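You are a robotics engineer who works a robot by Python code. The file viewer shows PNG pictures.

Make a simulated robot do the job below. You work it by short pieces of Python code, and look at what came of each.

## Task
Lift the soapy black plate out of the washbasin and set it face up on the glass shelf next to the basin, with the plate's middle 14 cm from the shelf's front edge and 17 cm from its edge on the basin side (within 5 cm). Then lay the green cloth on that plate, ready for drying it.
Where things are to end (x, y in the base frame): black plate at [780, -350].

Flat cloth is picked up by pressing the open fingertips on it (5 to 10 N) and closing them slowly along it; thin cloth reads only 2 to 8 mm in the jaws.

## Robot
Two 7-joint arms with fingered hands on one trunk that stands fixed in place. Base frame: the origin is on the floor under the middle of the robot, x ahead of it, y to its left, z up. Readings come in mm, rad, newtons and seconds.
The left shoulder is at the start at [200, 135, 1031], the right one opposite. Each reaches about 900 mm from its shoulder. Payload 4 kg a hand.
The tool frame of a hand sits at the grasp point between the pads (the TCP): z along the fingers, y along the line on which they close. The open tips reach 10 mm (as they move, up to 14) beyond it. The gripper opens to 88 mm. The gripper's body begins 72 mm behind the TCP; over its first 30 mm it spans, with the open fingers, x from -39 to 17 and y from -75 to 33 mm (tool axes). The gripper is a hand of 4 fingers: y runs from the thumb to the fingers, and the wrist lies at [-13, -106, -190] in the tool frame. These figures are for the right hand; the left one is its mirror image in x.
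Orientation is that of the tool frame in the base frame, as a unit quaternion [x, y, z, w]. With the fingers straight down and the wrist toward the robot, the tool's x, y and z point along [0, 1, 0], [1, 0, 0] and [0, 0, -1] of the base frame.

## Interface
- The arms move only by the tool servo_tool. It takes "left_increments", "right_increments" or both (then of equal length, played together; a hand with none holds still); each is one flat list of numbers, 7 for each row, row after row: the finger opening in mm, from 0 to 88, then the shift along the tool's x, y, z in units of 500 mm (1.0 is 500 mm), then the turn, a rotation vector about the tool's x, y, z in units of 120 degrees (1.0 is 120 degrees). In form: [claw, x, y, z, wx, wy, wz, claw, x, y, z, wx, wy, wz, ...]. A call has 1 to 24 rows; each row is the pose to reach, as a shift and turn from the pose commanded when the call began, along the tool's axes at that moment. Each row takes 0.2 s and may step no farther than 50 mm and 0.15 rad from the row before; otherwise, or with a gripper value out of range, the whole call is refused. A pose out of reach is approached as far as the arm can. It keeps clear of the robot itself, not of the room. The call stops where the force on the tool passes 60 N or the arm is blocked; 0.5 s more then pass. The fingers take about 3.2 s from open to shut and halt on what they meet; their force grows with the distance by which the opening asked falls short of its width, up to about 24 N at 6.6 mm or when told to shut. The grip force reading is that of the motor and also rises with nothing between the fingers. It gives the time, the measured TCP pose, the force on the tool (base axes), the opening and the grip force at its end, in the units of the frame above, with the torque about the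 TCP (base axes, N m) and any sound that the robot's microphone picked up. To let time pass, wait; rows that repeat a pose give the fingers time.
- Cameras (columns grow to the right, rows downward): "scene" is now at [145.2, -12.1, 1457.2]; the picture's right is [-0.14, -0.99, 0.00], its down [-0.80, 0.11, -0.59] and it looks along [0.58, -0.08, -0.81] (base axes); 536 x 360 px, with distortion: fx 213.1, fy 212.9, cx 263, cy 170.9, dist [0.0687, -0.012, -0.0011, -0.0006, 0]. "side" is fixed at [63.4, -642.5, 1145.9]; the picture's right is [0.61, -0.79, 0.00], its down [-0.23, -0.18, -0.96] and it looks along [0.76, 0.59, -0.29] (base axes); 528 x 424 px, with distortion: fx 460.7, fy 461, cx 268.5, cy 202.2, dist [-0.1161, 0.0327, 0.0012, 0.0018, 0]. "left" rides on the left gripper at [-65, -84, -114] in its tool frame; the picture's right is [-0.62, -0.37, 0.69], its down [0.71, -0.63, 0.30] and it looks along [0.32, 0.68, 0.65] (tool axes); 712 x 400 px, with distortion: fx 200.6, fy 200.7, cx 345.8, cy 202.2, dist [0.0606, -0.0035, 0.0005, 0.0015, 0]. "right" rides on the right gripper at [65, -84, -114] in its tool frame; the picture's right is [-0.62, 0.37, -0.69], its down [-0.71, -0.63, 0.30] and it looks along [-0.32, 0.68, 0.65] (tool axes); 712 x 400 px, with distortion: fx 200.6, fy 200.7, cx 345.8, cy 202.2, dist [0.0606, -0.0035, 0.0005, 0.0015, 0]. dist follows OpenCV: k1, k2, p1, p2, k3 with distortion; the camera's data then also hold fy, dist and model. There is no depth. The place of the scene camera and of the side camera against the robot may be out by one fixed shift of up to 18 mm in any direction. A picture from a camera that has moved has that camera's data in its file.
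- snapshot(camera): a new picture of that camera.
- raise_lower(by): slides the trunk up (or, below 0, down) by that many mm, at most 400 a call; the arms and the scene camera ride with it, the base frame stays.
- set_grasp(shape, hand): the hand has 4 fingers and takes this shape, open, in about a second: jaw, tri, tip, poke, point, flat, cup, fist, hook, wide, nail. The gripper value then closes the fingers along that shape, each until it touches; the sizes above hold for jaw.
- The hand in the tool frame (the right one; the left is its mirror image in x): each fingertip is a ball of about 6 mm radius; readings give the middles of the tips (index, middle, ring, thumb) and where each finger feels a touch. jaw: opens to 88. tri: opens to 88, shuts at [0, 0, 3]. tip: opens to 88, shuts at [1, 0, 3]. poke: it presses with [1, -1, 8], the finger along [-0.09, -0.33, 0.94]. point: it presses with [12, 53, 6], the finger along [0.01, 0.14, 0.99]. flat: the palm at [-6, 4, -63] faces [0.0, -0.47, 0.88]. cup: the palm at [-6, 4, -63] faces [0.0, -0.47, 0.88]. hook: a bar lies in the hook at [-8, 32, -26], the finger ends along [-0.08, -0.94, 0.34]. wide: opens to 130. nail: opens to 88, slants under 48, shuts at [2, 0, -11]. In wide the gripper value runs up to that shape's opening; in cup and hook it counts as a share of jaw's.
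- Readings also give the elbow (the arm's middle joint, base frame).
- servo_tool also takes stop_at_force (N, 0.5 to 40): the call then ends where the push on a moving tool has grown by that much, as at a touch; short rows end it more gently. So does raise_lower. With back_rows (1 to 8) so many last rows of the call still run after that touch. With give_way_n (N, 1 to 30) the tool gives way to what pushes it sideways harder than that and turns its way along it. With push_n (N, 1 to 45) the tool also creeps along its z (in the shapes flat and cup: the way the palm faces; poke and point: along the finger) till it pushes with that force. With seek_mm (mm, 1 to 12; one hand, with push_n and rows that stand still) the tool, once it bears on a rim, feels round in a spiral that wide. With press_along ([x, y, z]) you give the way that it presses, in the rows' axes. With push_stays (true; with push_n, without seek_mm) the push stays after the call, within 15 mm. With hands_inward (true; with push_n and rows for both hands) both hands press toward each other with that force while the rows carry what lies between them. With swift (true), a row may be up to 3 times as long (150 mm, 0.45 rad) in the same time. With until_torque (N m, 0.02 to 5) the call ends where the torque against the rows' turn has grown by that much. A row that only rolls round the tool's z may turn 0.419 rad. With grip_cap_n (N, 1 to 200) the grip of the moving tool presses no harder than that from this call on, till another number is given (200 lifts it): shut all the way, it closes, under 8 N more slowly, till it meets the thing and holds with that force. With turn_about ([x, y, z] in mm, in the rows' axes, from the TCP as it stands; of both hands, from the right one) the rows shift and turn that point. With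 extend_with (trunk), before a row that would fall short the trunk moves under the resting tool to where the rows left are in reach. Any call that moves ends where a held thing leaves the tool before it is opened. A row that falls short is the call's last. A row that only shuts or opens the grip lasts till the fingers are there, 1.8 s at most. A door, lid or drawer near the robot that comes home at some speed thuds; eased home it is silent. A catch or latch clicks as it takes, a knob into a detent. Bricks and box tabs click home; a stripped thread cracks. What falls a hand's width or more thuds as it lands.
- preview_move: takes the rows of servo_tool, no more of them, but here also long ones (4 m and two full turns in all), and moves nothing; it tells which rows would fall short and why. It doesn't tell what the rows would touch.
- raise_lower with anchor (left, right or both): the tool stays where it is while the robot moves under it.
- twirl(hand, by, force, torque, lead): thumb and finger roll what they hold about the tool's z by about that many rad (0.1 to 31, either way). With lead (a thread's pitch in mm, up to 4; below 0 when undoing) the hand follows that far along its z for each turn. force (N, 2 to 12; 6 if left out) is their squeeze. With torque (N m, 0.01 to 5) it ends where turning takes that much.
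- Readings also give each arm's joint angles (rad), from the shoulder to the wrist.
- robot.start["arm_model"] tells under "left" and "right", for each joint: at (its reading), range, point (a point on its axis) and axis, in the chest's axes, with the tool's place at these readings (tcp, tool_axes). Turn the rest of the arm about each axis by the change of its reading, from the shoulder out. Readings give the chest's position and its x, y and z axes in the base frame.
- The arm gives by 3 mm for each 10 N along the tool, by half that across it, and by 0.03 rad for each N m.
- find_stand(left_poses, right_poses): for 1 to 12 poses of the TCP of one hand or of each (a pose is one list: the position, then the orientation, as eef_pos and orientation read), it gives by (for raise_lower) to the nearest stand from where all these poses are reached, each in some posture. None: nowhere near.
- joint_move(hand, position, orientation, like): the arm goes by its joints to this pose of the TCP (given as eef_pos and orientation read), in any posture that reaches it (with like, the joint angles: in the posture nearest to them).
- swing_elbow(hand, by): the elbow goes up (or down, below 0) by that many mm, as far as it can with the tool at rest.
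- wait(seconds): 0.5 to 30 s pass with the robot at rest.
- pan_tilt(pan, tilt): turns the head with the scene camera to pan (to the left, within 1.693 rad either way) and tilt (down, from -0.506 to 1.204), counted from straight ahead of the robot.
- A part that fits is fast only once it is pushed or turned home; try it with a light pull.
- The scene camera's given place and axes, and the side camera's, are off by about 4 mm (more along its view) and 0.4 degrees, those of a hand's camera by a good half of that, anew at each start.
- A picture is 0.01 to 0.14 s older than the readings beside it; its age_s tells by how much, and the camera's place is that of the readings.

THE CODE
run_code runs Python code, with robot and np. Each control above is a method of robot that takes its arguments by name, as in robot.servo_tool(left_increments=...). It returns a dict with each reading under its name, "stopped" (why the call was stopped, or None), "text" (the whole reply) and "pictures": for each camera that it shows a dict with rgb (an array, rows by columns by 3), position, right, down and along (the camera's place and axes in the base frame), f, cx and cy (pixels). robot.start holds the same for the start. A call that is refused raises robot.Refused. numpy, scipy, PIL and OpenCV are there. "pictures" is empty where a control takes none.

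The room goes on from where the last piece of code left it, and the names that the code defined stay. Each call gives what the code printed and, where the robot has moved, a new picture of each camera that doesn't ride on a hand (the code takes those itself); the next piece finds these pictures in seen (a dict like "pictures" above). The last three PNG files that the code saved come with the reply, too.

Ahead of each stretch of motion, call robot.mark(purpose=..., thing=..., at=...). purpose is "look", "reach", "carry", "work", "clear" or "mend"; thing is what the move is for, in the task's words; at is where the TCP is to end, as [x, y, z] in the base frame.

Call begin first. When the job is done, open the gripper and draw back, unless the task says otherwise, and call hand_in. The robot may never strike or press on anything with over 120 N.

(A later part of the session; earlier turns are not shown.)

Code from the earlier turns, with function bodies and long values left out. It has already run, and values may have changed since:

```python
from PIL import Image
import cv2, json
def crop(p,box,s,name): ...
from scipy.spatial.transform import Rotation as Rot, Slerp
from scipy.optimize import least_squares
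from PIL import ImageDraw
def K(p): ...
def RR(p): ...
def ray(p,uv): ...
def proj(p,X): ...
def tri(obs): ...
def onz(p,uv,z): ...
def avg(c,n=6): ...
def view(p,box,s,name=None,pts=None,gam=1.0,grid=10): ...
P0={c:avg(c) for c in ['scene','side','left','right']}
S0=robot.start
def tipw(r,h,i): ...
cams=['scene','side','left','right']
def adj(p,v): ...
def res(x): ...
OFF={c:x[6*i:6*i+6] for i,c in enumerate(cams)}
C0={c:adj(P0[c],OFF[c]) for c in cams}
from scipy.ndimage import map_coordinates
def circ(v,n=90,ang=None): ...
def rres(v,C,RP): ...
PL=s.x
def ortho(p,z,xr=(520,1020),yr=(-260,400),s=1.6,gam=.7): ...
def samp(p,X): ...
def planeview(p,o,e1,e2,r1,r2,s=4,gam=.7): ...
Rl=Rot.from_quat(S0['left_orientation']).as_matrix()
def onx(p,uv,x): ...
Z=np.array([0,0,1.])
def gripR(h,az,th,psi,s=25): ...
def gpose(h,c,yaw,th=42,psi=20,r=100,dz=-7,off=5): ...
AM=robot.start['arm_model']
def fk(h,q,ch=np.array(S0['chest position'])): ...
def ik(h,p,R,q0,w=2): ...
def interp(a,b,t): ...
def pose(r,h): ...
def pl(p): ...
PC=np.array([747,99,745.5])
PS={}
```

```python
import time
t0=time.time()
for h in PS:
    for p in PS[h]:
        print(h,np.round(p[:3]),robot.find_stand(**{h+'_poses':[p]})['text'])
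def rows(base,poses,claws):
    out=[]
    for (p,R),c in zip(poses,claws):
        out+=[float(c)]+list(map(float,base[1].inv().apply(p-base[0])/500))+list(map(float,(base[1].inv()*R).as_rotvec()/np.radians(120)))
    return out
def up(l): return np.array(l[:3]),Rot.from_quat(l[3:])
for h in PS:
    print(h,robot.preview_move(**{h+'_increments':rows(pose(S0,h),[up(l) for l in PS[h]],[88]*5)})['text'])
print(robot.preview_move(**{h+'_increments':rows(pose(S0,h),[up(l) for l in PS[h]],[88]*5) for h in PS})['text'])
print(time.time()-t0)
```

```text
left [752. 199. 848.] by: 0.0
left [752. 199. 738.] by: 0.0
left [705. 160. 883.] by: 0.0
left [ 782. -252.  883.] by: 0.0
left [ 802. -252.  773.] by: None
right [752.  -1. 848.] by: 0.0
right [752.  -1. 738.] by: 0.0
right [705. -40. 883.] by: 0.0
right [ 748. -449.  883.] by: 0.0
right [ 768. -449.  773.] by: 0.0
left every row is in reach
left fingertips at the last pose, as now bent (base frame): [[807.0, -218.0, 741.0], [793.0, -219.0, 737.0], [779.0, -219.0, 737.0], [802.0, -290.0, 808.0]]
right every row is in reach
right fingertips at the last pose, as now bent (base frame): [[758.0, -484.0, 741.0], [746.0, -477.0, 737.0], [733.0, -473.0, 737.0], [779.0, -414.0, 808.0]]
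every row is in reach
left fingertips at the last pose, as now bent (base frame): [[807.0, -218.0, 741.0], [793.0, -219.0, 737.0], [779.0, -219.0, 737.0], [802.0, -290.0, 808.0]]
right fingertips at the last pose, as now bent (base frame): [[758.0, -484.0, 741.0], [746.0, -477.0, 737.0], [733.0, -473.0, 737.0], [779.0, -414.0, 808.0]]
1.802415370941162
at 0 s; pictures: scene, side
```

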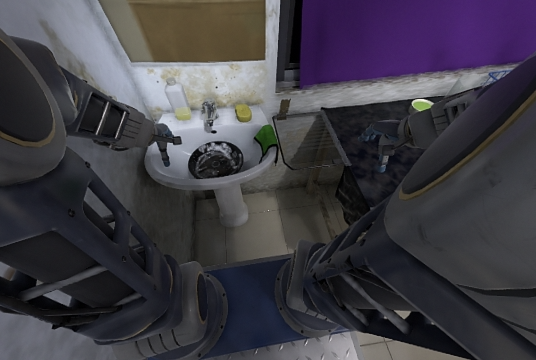

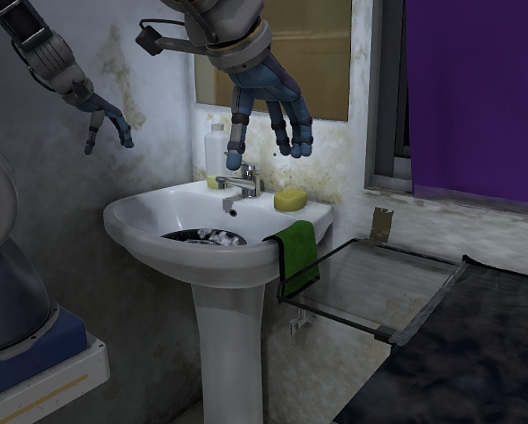

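```python
for yaw in [-5,0,5,10]:
  for th,psi in [(42,20),(45,20),(45,25),(50,20)]:
    d={h+'_poses':[pl(gpose(h,[780,-352,z],yaw,th,psi)) for z in (775,890)] for h in ['left','right']}
    print(yaw,th,psi,robot.find_stand(**d)['text'])
# does the preview account for the other arm?
for r_ in [100,60,20,-20]:
    print(r_,robot.preview_move(**{h+'_increments':rows(pose(S0,h),[gpose(h,PC+[0,0,110],0,r=r_)],[88]) for h in PS})['text'])
view(P0['scene'],(0,0,536,360),3,'a.png',gam=.6,grid=20)
```

```text
-5 42 20 by: 0.0
-5 45 20 by: 0.0
-5 45 25 by: 0.0
-5 50 20 by: 0.0
0 42 20 by: 0.0
0 45 20 by: 0.0
0 45 25 by: 0.0
0 50 20 by: 0.0
5 42 20 by: None
5 45 20 by: None
5 45 25 by: 0.0
5 50 20 by: None
10 42 20 by: None
10 45 20 by: None
10 45 25 by: None
10 50 20 by: None
100 every row is in reach
left fingertips at the last pose, as now bent (base frame): [[750.0, 234.0, 815.0], [737.0, 230.0, 812.0], [723.0, 228.0, 812.0], [758.0, 162.0, 883.0]]
right fingertips at the last pose, as now bent (base frame): [[749.0, -36.0, 816.0], [736.0, -32.0, 813.0], [722.0, -30.0, 813.0], [758.0, 36.0, 883.0]]
60 every row is in reach
left fingertips at the last pose, as now bent (base frame): [[750.0, 194.0, 816.0], [737.0, 190.0, 812.0], [723.0, 188.0, 812.0], [758.0, 122.0, 883.0]]
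right fingertips at the last pose, as now bent (base frame): [[749.0, 4.0, 816.0], [736.0, 8.0, 813.0], [722.0, 10.0, 813.0], [758.0, 76.0, 883.0]]
20 every row is in reach
left fingertips at the last pose, as now bent (base frame): [[750.0, 154.0, 816.0], [737.0, 150.0, 812.0], [723.0, 148.0, 812.0], [758.0, 82.0, 883.0]]
right fingertips at the last pose, as now bent (base frame): [[749.0, 44.0, 816.0], [736.0, 48.0, 813.0], [722.0, 50.0, 813.0], [758.0, 116.0, 883.0]]
-20 right hand would fall short: row 1 (row 1: the arm would meet the other arm; short by 75.0 mm and 0.262 rad; another posture of the arm reaches the last pose; with extend_with the robot looks for a place from which the rows are in reach)
left fingertips at the last pose, as now bent (base frame): [[750.0, 114.0, 816.0], [737.0, 110.0, 812.0], [723.0, 108.0, 812.0], [758.0, 42.0, 883.0]]
right fingertips at the last pose, as now bent (base frame): [[749.0, 84.0, 816.0], [737.0, 88.0, 813.0], [722.0, 90.0, 813.0], [758.0, 156.0, 883.0]]
at 0 s; pictures: scene, side, a.png
```

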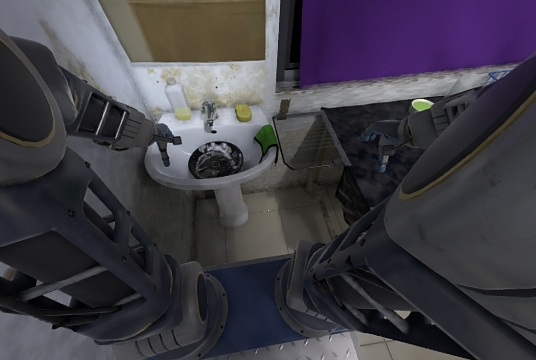

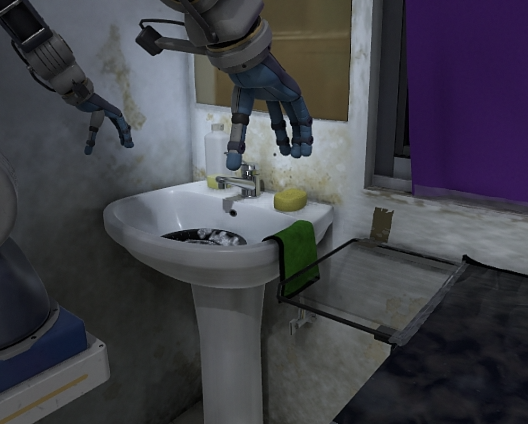

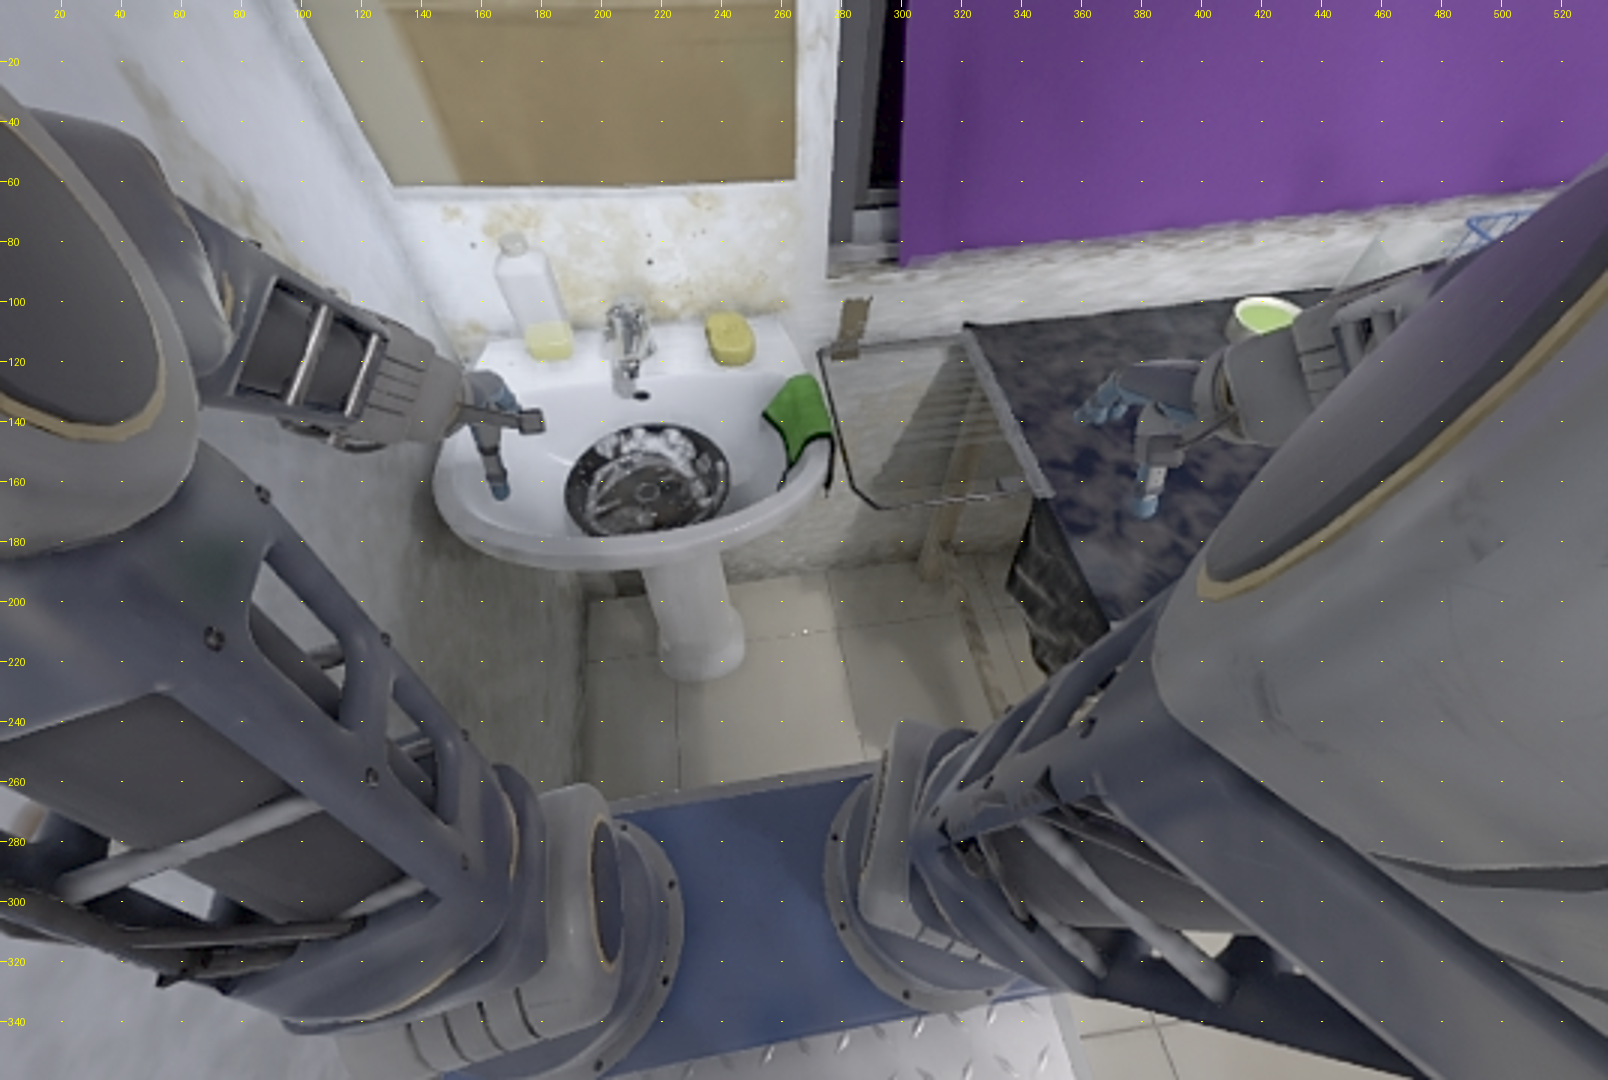

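```python
H=['left','right'];TH,PSI,YAW=45,20,-3
CMD={h:pose(S0,h) for h in H}
def ease(n,a=.25):
    t=np.linspace(0,1,400);v=np.minimum(1,np.minimum(t,1-t)/a+.08);s=np.cumsum(v);s=(s-s[0])/(s[-1]-s[0]);return np.interp(np.arange(1,n+1)/n,t,s)
def bez(pts,ts):
    from math import comb
    pts=np.array(pts,float);n=len(pts)-1;u=np.linspace(0,1,400)
    B=sum(comb(n,i)*np.outer(u**i*(1-u)**(n-i),pts[i]) for i in range(n+1))
    L=np.r_[0,np.cumsum(np.linalg.norm(np.diff(B,axis=0),axis=1))];L/=L[-1]
    return np.array([[np.interp(t,L,B[:,k]) for k in range(B.shape[1])] for t in ts])
def show(r,hs=H):
    print('t',r['clock'],'stopped',r['stopped'],'chest',r['chest position'])
    for h in hs:
        print(h,*[f"{k}={r[h+'_'+k]}" for k in ['eef_pos','ft_force','moment','finger_gap','grip_force','fingertips','joint angles','elbow']])
    for k in r:
        if k not in S0: print(k,r[k])
def go(plan,preview=False,**kw):
    global LAST
    a={h+'_increments':rows(CMD[h],*plan[h]) for h in plan}
    if preview: 
        t=robot.preview_move(**a)['text'];print(t);return 'every row is in reach' in t
    r=robot.servo_tool(**a,**kw);LAST=r
    for h in plan: CMD[h]=plan[h][0][-1] if r['stopped'] is None else pose(r,h)
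    show(r,list(plan));return r
n=18;ts=ease(n);plan={}
for h in H:
    g=gpose(h,PC+[0,0,100],YAW,TH-5,PSI,r=108)
    ps=bez([CMD[h][0],g[0]+[-15,0,130 if h=='left' else 170],g[0]],ts)
    plan[h]=([(p,interp(CMD[h],g,t)[1]) for p,t in zip(ps,ts)],[46]*n)
if go(plan,True):
    robot.mark(purpose='reach',thing='black plate',at=list(map(float,plan['right'][0][-1][0])))
    r=go(plan)
    def cam(c,n=4):
        p=avg(c,n);return adj(p,OFF[c]) if c in('scene','side') else p
    C1={c:cam(c) for c in cams}
    view(C1['left'],(0,0,712,400),2,'a.png',gam=.6,grid=20,pts=[('red',circ(PL))])
    view(C1['right'],(0,0,712,400),2,'b.png',gam=.6,grid=20,pts=[('red',circ(PL))])
    view(C1['side'],(70,60,340,270),6,'c.png',gam=.7)
```

```text
every row is in reach
left fingertips at the last pose, as now bent (base frame): [[757.0, 243.0, 807.0], [744.0, 240.0, 803.0], [730.0, 238.0, 803.0], [762.0, 168.0, 872.0]]
right fingertips at the last pose, as now bent (base frame): [[741.0, -45.0, 807.0], [728.0, -40.0, 804.0], [715.0, -37.0, 804.0], [754.0, 29.0, 872.0]]
t 4.8 stopped None chest [201.8, -1.8, 1031.2]
left eef_pos=[756.4, 206.5, 838.4] ft_force=[0.0, 0.3, -0.7] moment=[0.01, 0.0, -0.01] finger_gap=45.8 grip_force=0.0 fingertips=[[-5.3, 28.7, 3.0], [9.1, 28.5, 2.2], [22.7, 28.8, 0.3], [-0.2, -30.1, 1.9]] joint angles=[-0.248, 0.876, -0.674, 1.672, 0.892, 0.759, 0.962] elbow=[491.9, 85.9, 1240.8]
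right eef_pos=[744.6, -8.4, 840.8] ft_force=[-0.8, 0.0, 0.5] moment=[0.0, 0.02, 0.02] finger_gap=45.3 grip_force=0.0 fingertips=[[5.1, 28.4, 3.9], [-9.2, 29.4, 3.2], [-23.0, 29.6, 0.4], [-0.6, -30.2, 1.4]] joint angles=[-0.042, 0.735, 0.223, 1.74, -0.335, 0.536, 2.409] elbow=[467.8, -113.6, 1276.3]
left joints allow a turn about the tool's z of [0.349, -2.094]
right joints allow a turn about the tool's z of [2.094, -0.524]
at 5 s; pictures: scene, side, a.png, b.png, c.png
```

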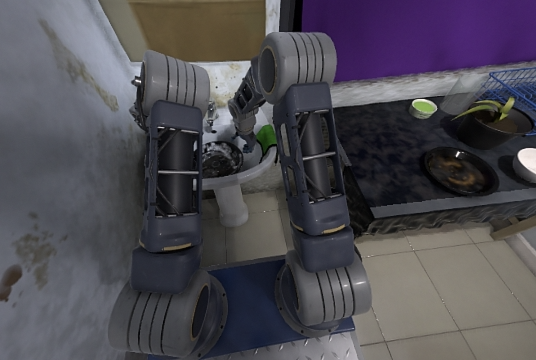

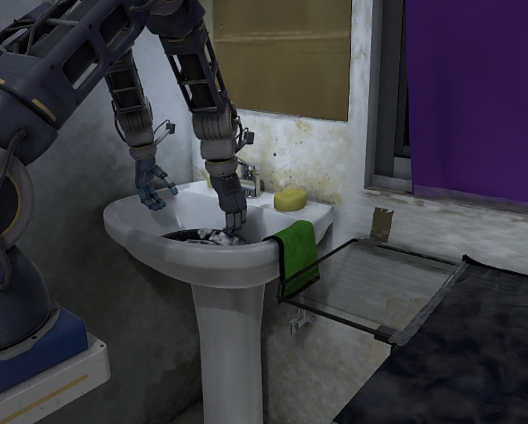

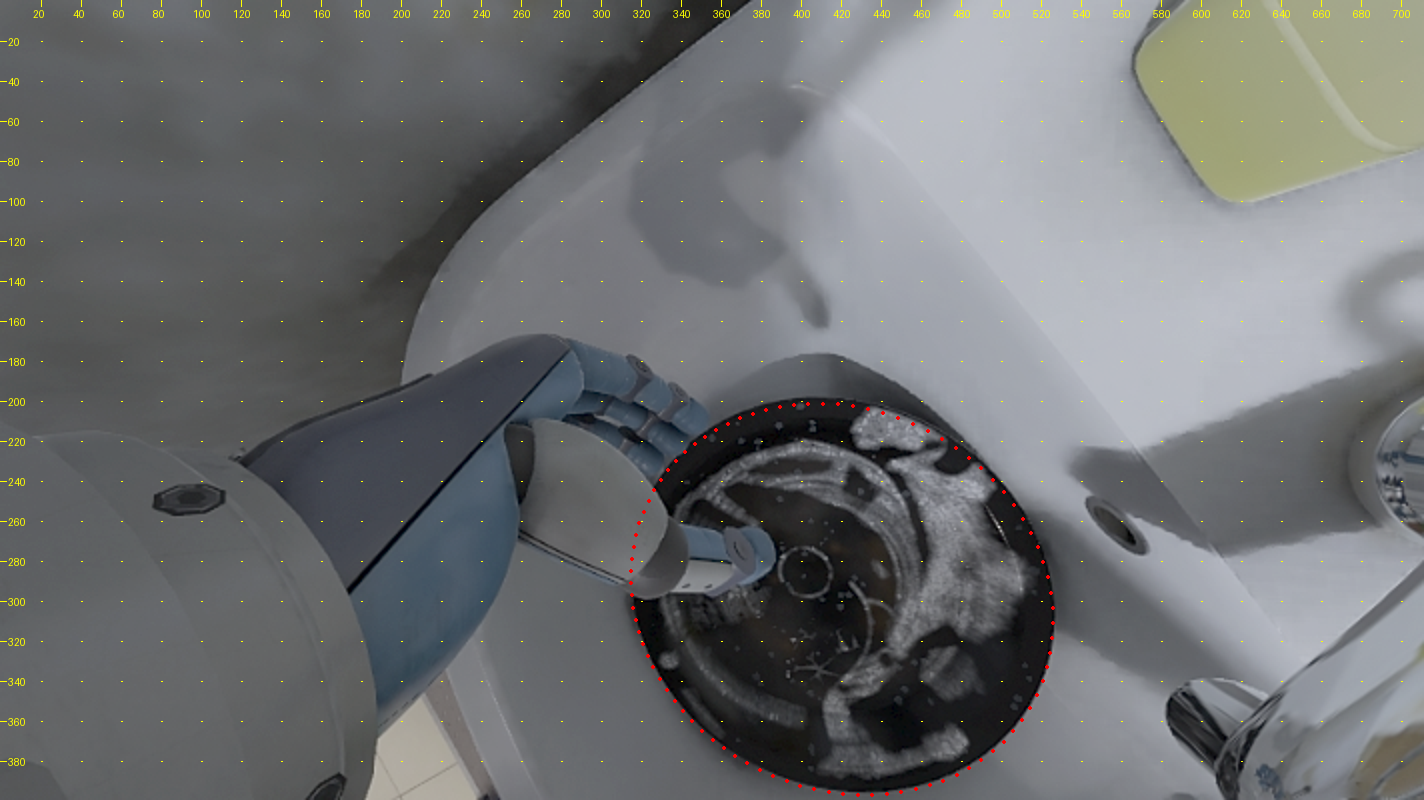

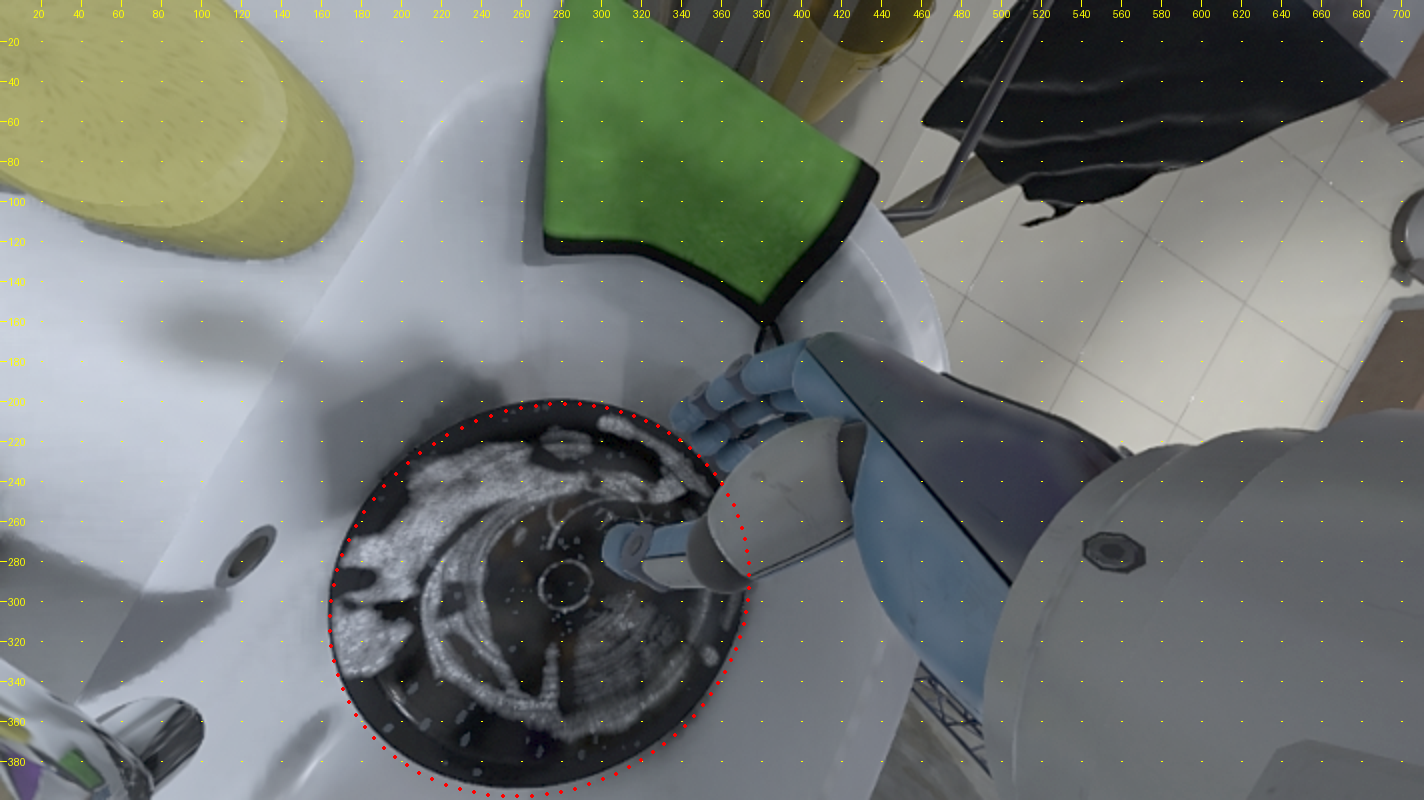

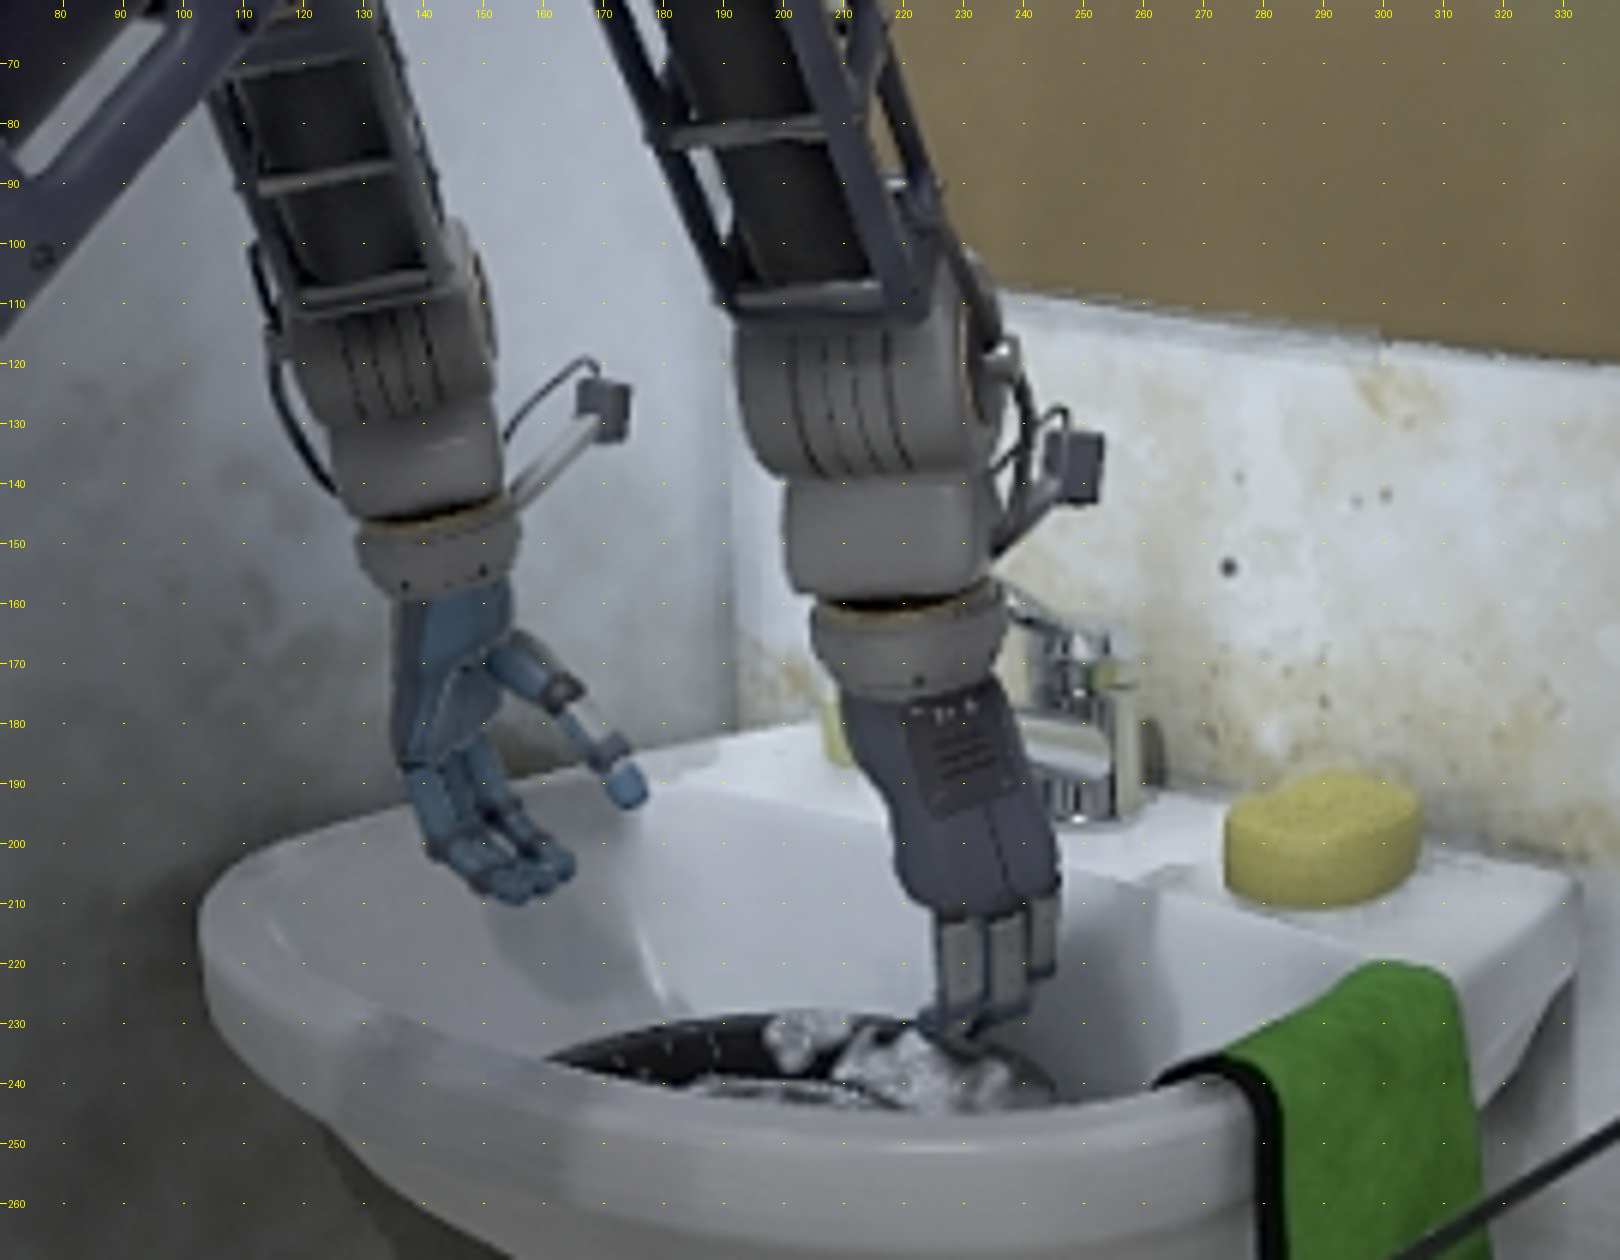

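```python
def edges(p,v,angs,w=7):
    g=p['rgb'].astype(float).mean(2);out=[]
    v2=v.copy();v2[5]+=2
    for a,b in zip(proj(p,circ(v,ang=np.radians(angs))),proj(p,circ(v2,ang=np.radians(angs)))):
        d=(b-a)/np.linalg.norm(b-a);t=np.arange(-w,w,.2);q=a+t[:,None]*d
        if q[:,1].max()>g.shape[0]+3: continue
        s=map_coordinates(g,[q[:,1],q[:,0]],order=3,mode='nearest');gr=np.gradient(s);i=gr.argmax()
        out.append(tuple(q[i]))
    return out
RP1={'left':edges(C1['left'],PL,np.arange(-160,90,10)),'right':edges(C1['right'],PL,np.arange(-90,160,10)),'l0':edges(C0['left'],PL,np.arange(-150,150,15),4)}
CC=dict(C1,l0=C0['left'])
s=least_squares(rres,PL,args=(CC,RP1),x_scale=[1,1,1,.01,.01,1],loss='soft_l1');PL1=s.x;print(PL1,np.std(s.fun),np.abs(s.fun).max())
for r0 in range(60,115,5):
    out=[]
    for pair,ar in [(('left','right'),(-90,90)),(('l0','right'),(-95,20)),(('l0','left'),(0,90))]:
        best=[]
        for z in np.arange(715,756,.5):
            a,r=np.meshgrid(np.radians(np.arange(*ar,.5)),np.arange(r0-2,r0+2.1,1))
            X=np.c_[PL1[0]+(r*np.cos(a)).ravel(),PL1[1]+(r*np.sin(a)).ravel(),np.full(a.size,z)]
            A,o1=samp(CC[pair[0]],X);B,o2=samp(CC[pair[1]],X);o=o1&o2
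            best.append((round(float(np.corrcoef(A[o],B[o])[0,1]),3),float(z)))
        out.append(max(best))
    print(r0,out)
print('hole',tri([(C1['left'],(557.5,261.5)),(C1['right'],(122.5,277.5)),(C0['left'],(390.8,130.8))]))
print('cloth far in',tri([(C1['right'],(272,126)),(C0['left'],(479.3,62.3)),(C0['right'],(253,74.3))]))
print('cloth near in',tri([(C1['right'],(383,160)),(C0['left'],(575,57))]))
for q in [(310,126),(330,132),(350,141)]:
    print(min([(np.abs(tri([(C1['right'],q),(C0['left'],(u,v))])[1]).max(),tuple(tri([(C1['right'],q),(C0['left'],(u,v))])[0])) for u,v in zip(np.arange(490,570,2),np.interp(np.arange(490,570,2),[490,510,535,560,570],[60,56.5,55.5,57,59]))]))
print('aerator bottom',tri([(C1['left'],(590,353)),(C1['right'],(93,363)),(C0['side'],(221.5,188))]))
view(C1['right'],(150,180,390,400),6,'a.png',gam=.5,grid=20,pts=[('red',circ(PL1))])
view(C1['scene'],(390,90,536,220),8,'b.png',gam=.5,grid=20)
```

```text
[749.366  98.878 741.394  -0.006   0.007 117.687] 1.098722105093126 6.0970093855985645
60 [(0.93, 722.0), (0.941, 723.0), (0.923, 722.5)]
65 [(0.94, 722.0), (0.939, 722.5), (0.925, 722.5)]
70 [(0.957, 721.5), (0.963, 722.5), (0.931, 722.5)]
75 [(0.956, 722.0), (0.957, 722.5), (0.941, 723.5)]
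80 [(0.953, 722.0), (0.977, 723.5), (0.922, 723.5)]
85 [(0.963, 722.5), (0.952, 724.0), (0.933, 723.0)]
90 [(0.959, 724.0), (0.962, 725.5), (0.959, 724.0)]
95 [(0.962, 730.0), (0.947, 732.0), (0.973, 731.0)]
100 [(0.952, 735.0), (0.889, 738.5), (0.892, 739.5)]
105 [(0.948, 739.5), (0.947, 741.0), (0.968, 739.5)]
110 [(0.974, 740.0), (0.952, 741.0), (0.966, 740.5)]
hole (array([877. ,  99. , 790.3]), [array([0.6, 0.5]), array([ 0.2, -0.3]), array([-0.1,  0.3])])
cloth far in (array([835.4, -72.6, 770. ]), [array([1.9, 1.1]), array([-1.1,  0.8]), array([0.8, 0.3])])
cloth near in (array([ 716.6, -101. ,  764.9]), [array([-0.,  0.]), array([ 0.1, -0. ])])
(np.float64(0.2), (np.float64(806.4), np.float64(-94.2), np.float64(760.0)))
(np.float64(0.2), (np.float64(784.5), np.float64(-101.1), np.float64(756.3)))
(np.float64(0.1), (np.float64(759.9), np.float64(-103.4), np.float64(757.1)))
aerator bottom (array([835.1,  97.8, 862.1]), [array([4.6, 3.7]), array([-5.6,  4.8]), array([-0.1,  1.1])])
at 5 s; pictures: a.png, b.png
```

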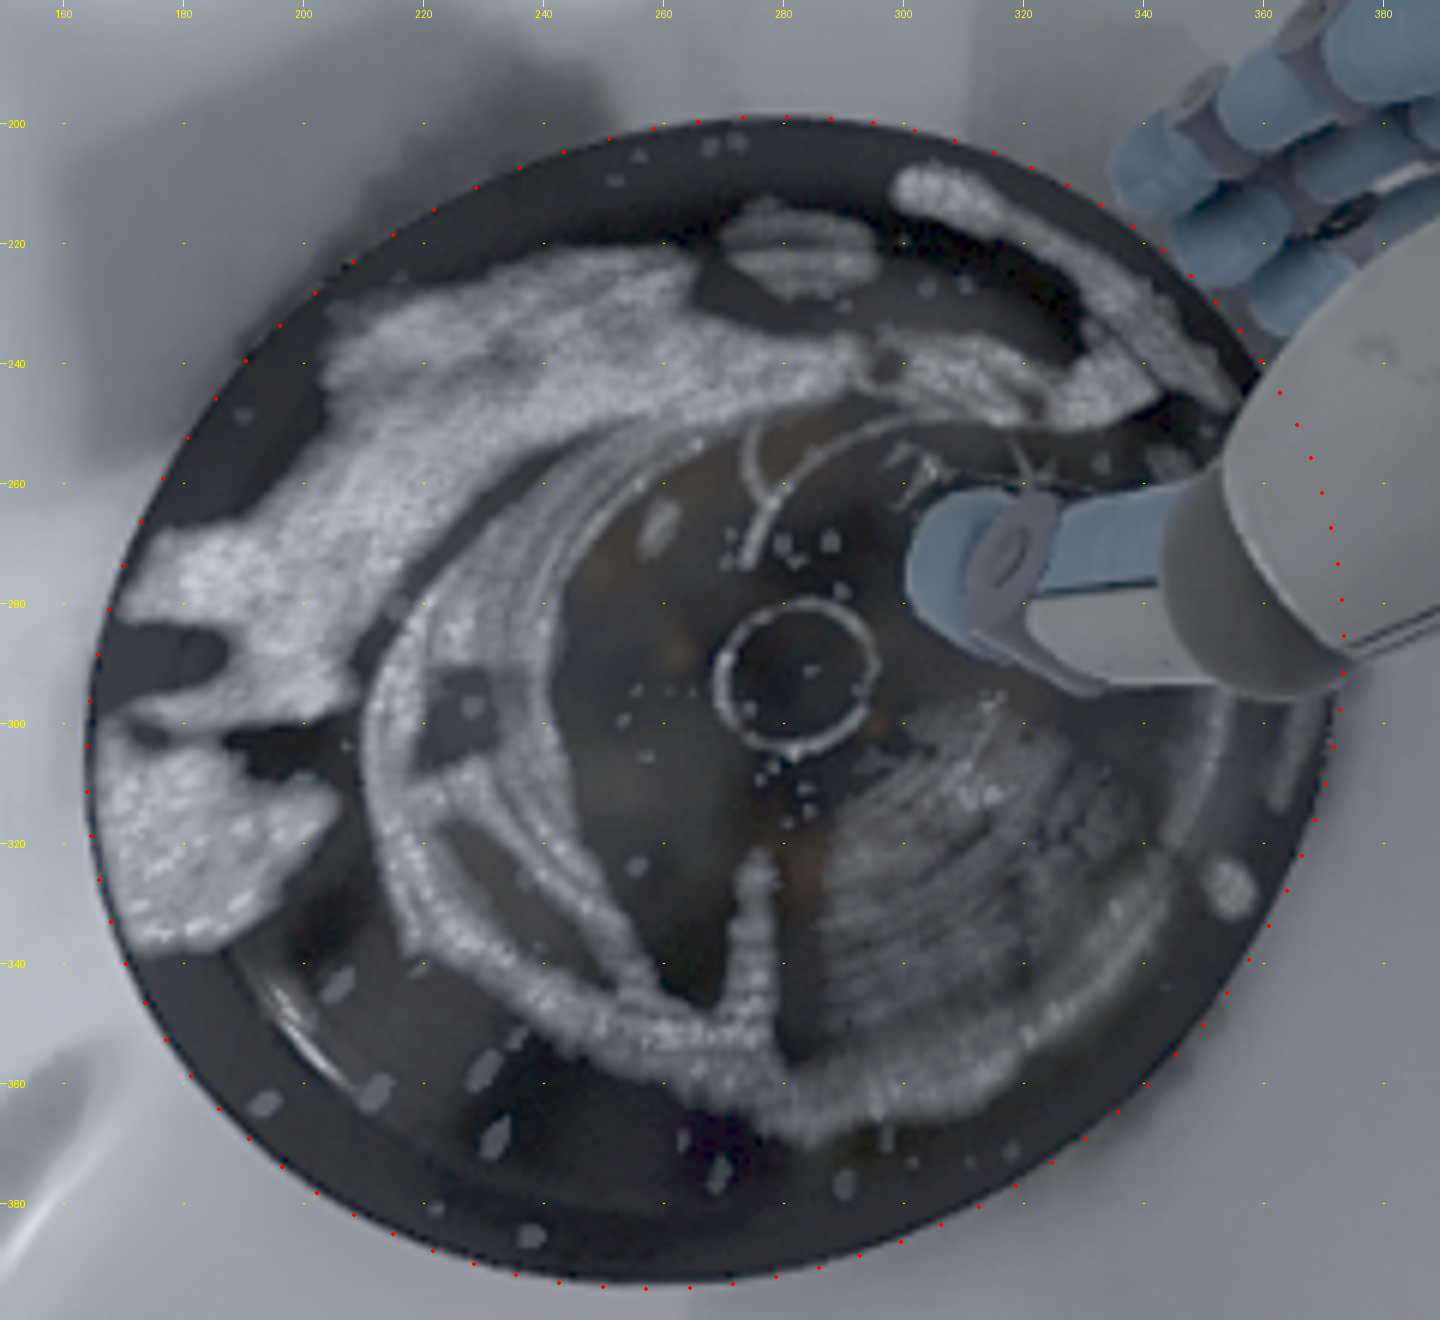

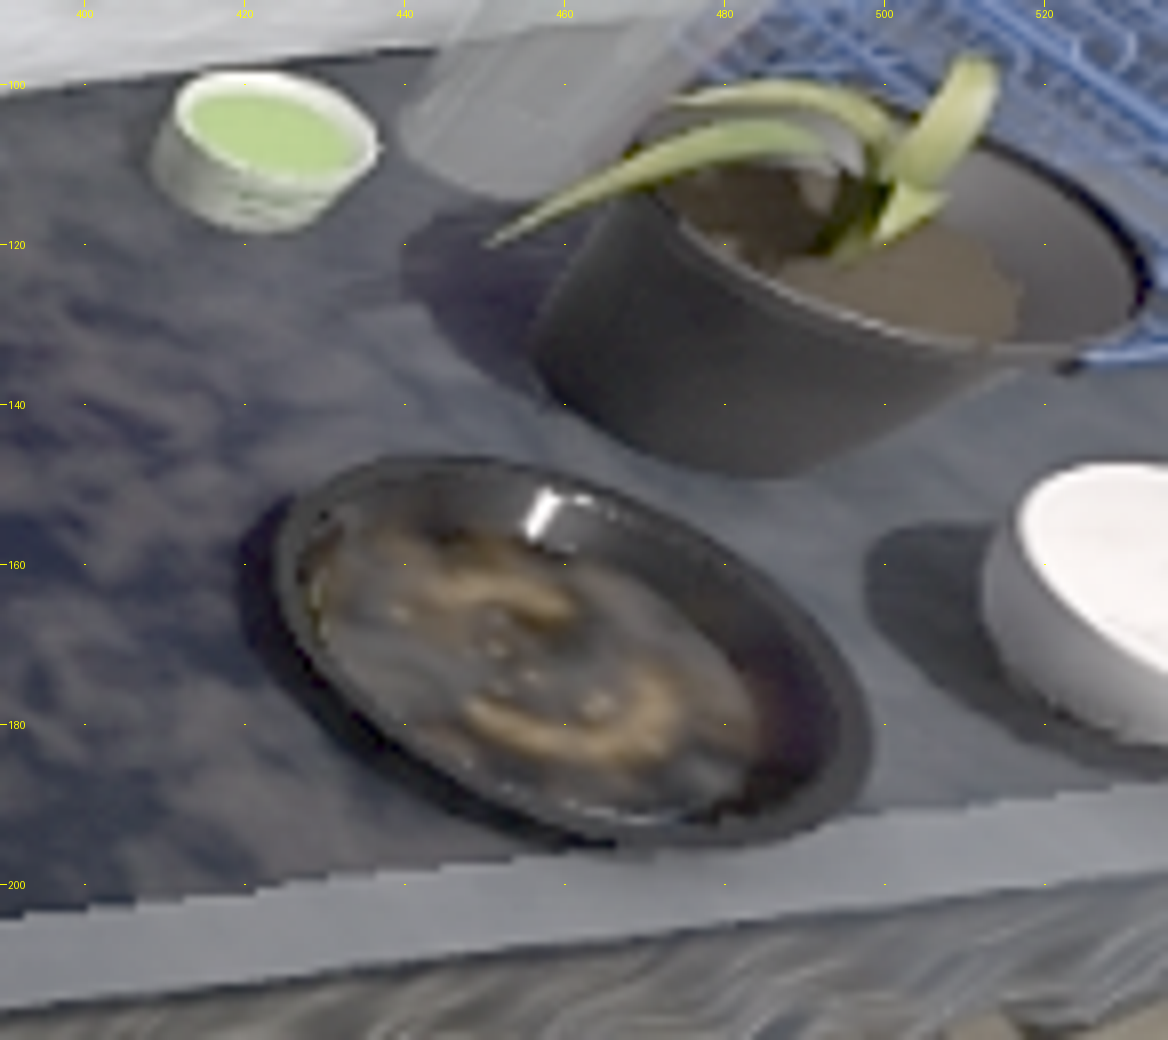

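```python
Xs,e=tri([(C1['left'],(409.5,159)),(C1['right'],(160,358))]);print(Xs,e)
T=tipw(LAST,'left',3);Ld=(Xs-T)/(T[2]-Xs[2]);print(T,Ld)
rim=circ(PL1,720)
for q in [(370,190),(385,181),(400,177),(415,176),(430,181),(445,190),(460,203)]:
    d=ray(C1['left'],q);best=[]
    for z in np.arange(670,742,.5):
        X=onz(C1['left'],q,z);Y=X-Ld*(741-z)
        best.append((abs(np.linalg.norm(Y[:2]-PL1[:2])-117.7),tuple(X.round())))
    print(q,np.array(min(best)[1]))
PC=np.array([749.2,98.9,741.4])
def gpose(h,c,yaw,th=45,psi=20,r=102,dz=-3.5,off=5,s=15):
    R,o,x=gripR(h,yaw+(90 if h=='left' else -90),th,psi,s)
    t=np.cross(Z,o)*(1 if h=='right' else -1)
    return np.array(c,float)+o*r+Z*dz+t*off,R
for th,psi,s_ in [(45,20,25),(45,20,15),(45,17,15),(47,17,15),(45,15,20)]:
    p,R=gpose('right',PC,YAW,th,psi,s=s_)
    T=p+R.apply([[5,8,3],[-9,8,3],[-23,8,0],[0,-9,3],[-9,33,-65],[17,33,-65]])-PC
    d={h+'_poses':[pl(gpose(h,[778,-350,z],YAW,th,psi,s=s_)) for z in (775,890)] for h in H}
    print(th,psi,s_,[(round(t[0]),round(float(np.hypot(*t[:2])),1),round(float(t[2]),1)) for t in T],robot.find_stand(**d)['text'])
```

```text
[843.4 238.4 700.1] [array([-0.,  0.]), array([-0.1, -0. ])]
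[760.198 182.858 856.739] [ 0.531  0.355 -1.   ]
(370, 190) [777. 232. 696.]
(385, 181) [801. 232. 691.]
(400, 177) [821. 225. 692.]
(415, 176) [838. 215. 693.]
(430, 181) [849. 199. 703.]
(445, 190) [855. 181. 715.]
(460, 203) [858. 162. 729.]
45 20 25 [(4, 107.5, -10.6), (-9, 102.8, -12.6), (-23, 101.9, -12.6), (2, 94.1, 0.9), (-37, 167.0, 16.0), (-13, 172.7, 19.7)] by: 100.0
45 20 15 [(4, 107.5, -10.9), (-9, 102.6, -12.1), (-23, 101.4, -11.3), (3, 94.2, 0.9), (-37, 166.5, 17.2), (-13, 172.7, 19.5)] by: None
45 17 15 [(4, 107.3, -10.9), (-9, 103.0, -12.0), (-23, 102.6, -10.9), (2, 94.1, 0.8), (-34, 167.5, 17.6), (-9, 173.0, 19.6)] by: None
47 17 15 [(4, 107.0, -11.0), (-9, 102.7, -12.1), (-23, 102.4, -11.1), (2, 94.2, 1.1), (-34, 168.3, 15.2), (-9, 173.8, 17.2)] by: None
45 15 20 [(4, 107.2, -10.8), (-9, 103.4, -12.1), (-23, 103.5, -11.2), (2, 94.0, 0.8), (-31, 168.3, 17.5), (-6, 173.1, 19.8)] by: None
at 5 s; pictures: scene, side
```

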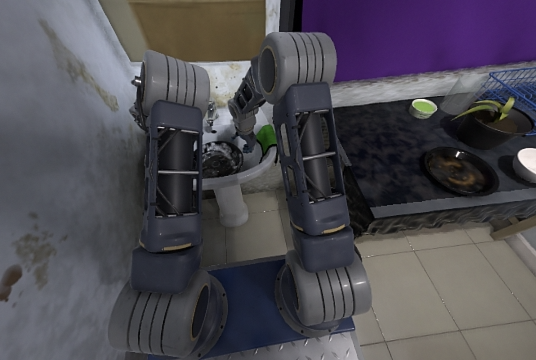

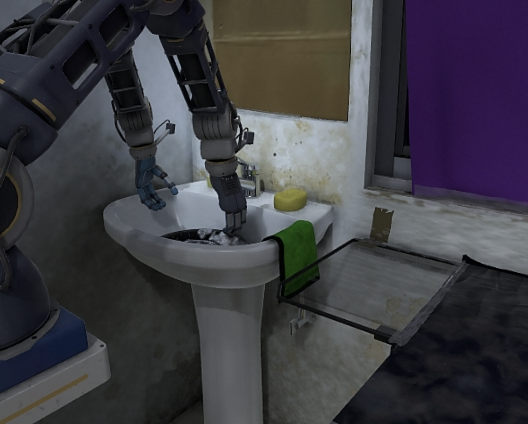

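```python
def G(h,c,yaw=YAW,th=45,r=104.5): return gpose(h,c,yaw,th,19,r=r,dz=-4,off=6,s=18)
path=[PC,PC+[-5,0,60],[715,90,850],[695,30,890],[700,-80,900],[720,-200,900],[750,-320,890],[778,-352,850],[778,-352,775]]
for y2 in [-3,0,3]:
    go({h:([G(h,c,YAW+(y2-YAW)*i/8) for i,c in enumerate(path)],[46]*len(path)) for h in H},True)
path[-1]=[800,-352,775]
go({h:([G(h,c) for c in path],[46]*len(path)) for h in H},True)
```

```text
every row is in reach
left fingertips at the last pose, as now bent (base frame): [[791.0, -229.0, 750.0], [778.0, -233.0, 749.0], [764.0, -234.0, 749.0], [793.0, -270.0, 793.0]]
right fingertips at the last pose, as now bent (base frame): [[777.0, -475.0, 750.0], [764.0, -471.0, 749.0], [750.0, -468.0, 749.0], [783.0, -435.0, 793.0]]
every row is in reach
left fingertips at the last pose, as now bent (base frame): [[785.0, -229.0, 750.0], [771.0, -233.0, 749.0], [757.0, -235.0, 749.0], [788.0, -270.0, 793.0]]
right fingertips at the last pose, as now bent (base frame): [[784.0, -475.0, 750.0], [770.0, -471.0, 749.0], [756.0, -470.0, 749.0], [787.0, -434.0, 793.0]]
every row is in reach
left fingertips at the last pose, as now bent (base frame): [[778.0, -228.0, 750.0], [765.0, -233.0, 749.0], [751.0, -236.0, 750.0], [784.0, -269.0, 793.0]]
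right fingertips at the last pose, as now bent (base frame): [[790.0, -474.0, 750.0], [776.0, -471.0, 749.0], [762.0, -470.0, 749.0], [791.0, -434.0, 793.0]]
every row is in reach
left fingertips at the last pose, as now bent (base frame): [[813.0, -229.0, 750.0], [800.0, -233.0, 749.0], [785.0, -234.0, 750.0], [815.0, -270.0, 793.0]]
right fingertips at the last pose, as now bent (base frame): [[799.0, -475.0, 750.0], [786.0, -471.0, 749.0], [772.0, -468.0, 749.0], [805.0, -435.0, 793.0]]
at 5 s; pictures: scene, side
```

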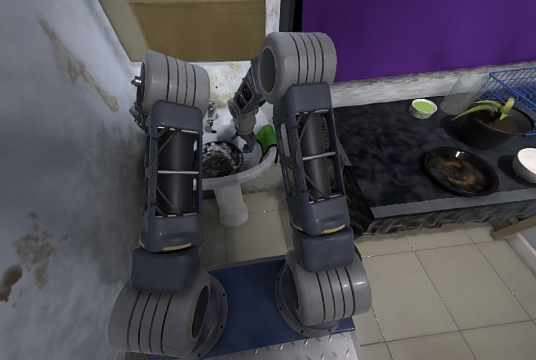

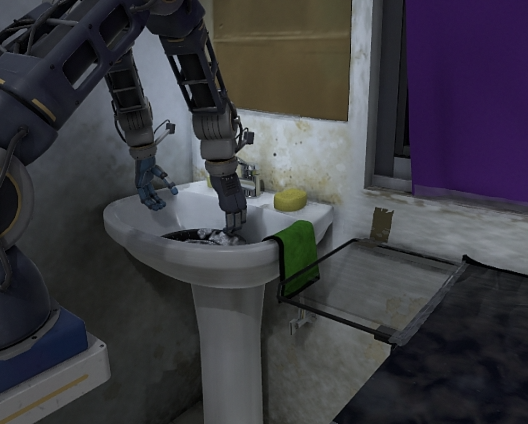

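```python
seq=[(92,108.5,40),(76,110,40),(56,111.5,40.5),(38,112,41),(23,112,41.5),(12,111,42.5),(5,108.5,44),(1.5,106,45),(0,104.5,45)]
plan={h:([G(h,PC+[0,0,dz],r=r_,th=th) for dz,r_,th in seq],[46]*len(seq)) for h in H}
if go(plan,True):
    robot.mark(purpose='reach',thing='black plate',at=list(map(float,plan['right'][0][-1][0])))
    r=go(plan)
    print({h:CMD[h][0] for h in H})
    C2={c:cam(c) for c in ['left','right']}
    view(C2['left'],(150,50,650,400),3,'a.png',gam=.6,grid=20,pts=[('red',circ(PL1))])
    view(C2['right'],(50,50,550,400),3,'b.png',gam=.6,grid=20,pts=[('red',circ(PL1))])
```

```text
every row is in reach
left fingertips at the last pose, as now bent (base frame): [[762.0, 222.0, 716.0], [749.0, 218.0, 715.0], [735.0, 216.0, 715.0], [764.0, 180.0, 759.0]]
right fingertips at the last pose, as now bent (base frame): [[749.0, -24.0, 716.0], [736.0, -20.0, 715.0], [722.0, -17.0, 715.0], [755.0, 16.0, 759.0]]
t 7.0 stopped None chest [201.9, -1.8, 1031.7]
left eef_pos=[759.7, 202.4, 737.0] ft_force=[-0.1, -0.7, 1.3] moment=[0.02, -0.01, -0.02] finger_gap=45.8 grip_force=0.0 fingertips=[[-5.3, 28.7, 3.0], [9.1, 28.5, 2.2], [22.7, 28.8, 0.3], [-0.2, -30.1, 1.9]] joint angles=[-0.101, 1.066, -0.496, 1.588, 1.021, 0.682, 0.843] elbow=[529.6, 119.8, 1177.4]
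right eef_pos=[749.3, -4.4, 739.3] ft_force=[0.1, 0.6, 0.0] moment=[0.0, 0.04, -0.02] finger_gap=45.3 grip_force=0.0 fingertips=[[5.1, 28.4, 3.9], [-9.2, 29.4, 3.2], [-23.0, 29.6, 0.4], [-0.6, -30.2, 1.4]] joint angles=[0.014, 0.972, 0.253, 1.693, -0.354, 0.347, 2.372] elbow=[517.0, -131.1, 1205.0]
left joints allow a turn about the tool's z of [0.349, -2.094]
right joints allow a turn about the tool's z of [2.269, -0.524]
{'left': array([760.661, 202.943, 737.4  ]), 'right': array([749.723,  -5.771, 737.4  ])}
at 7 s; pictures: scene, side, a.png, b.png
```

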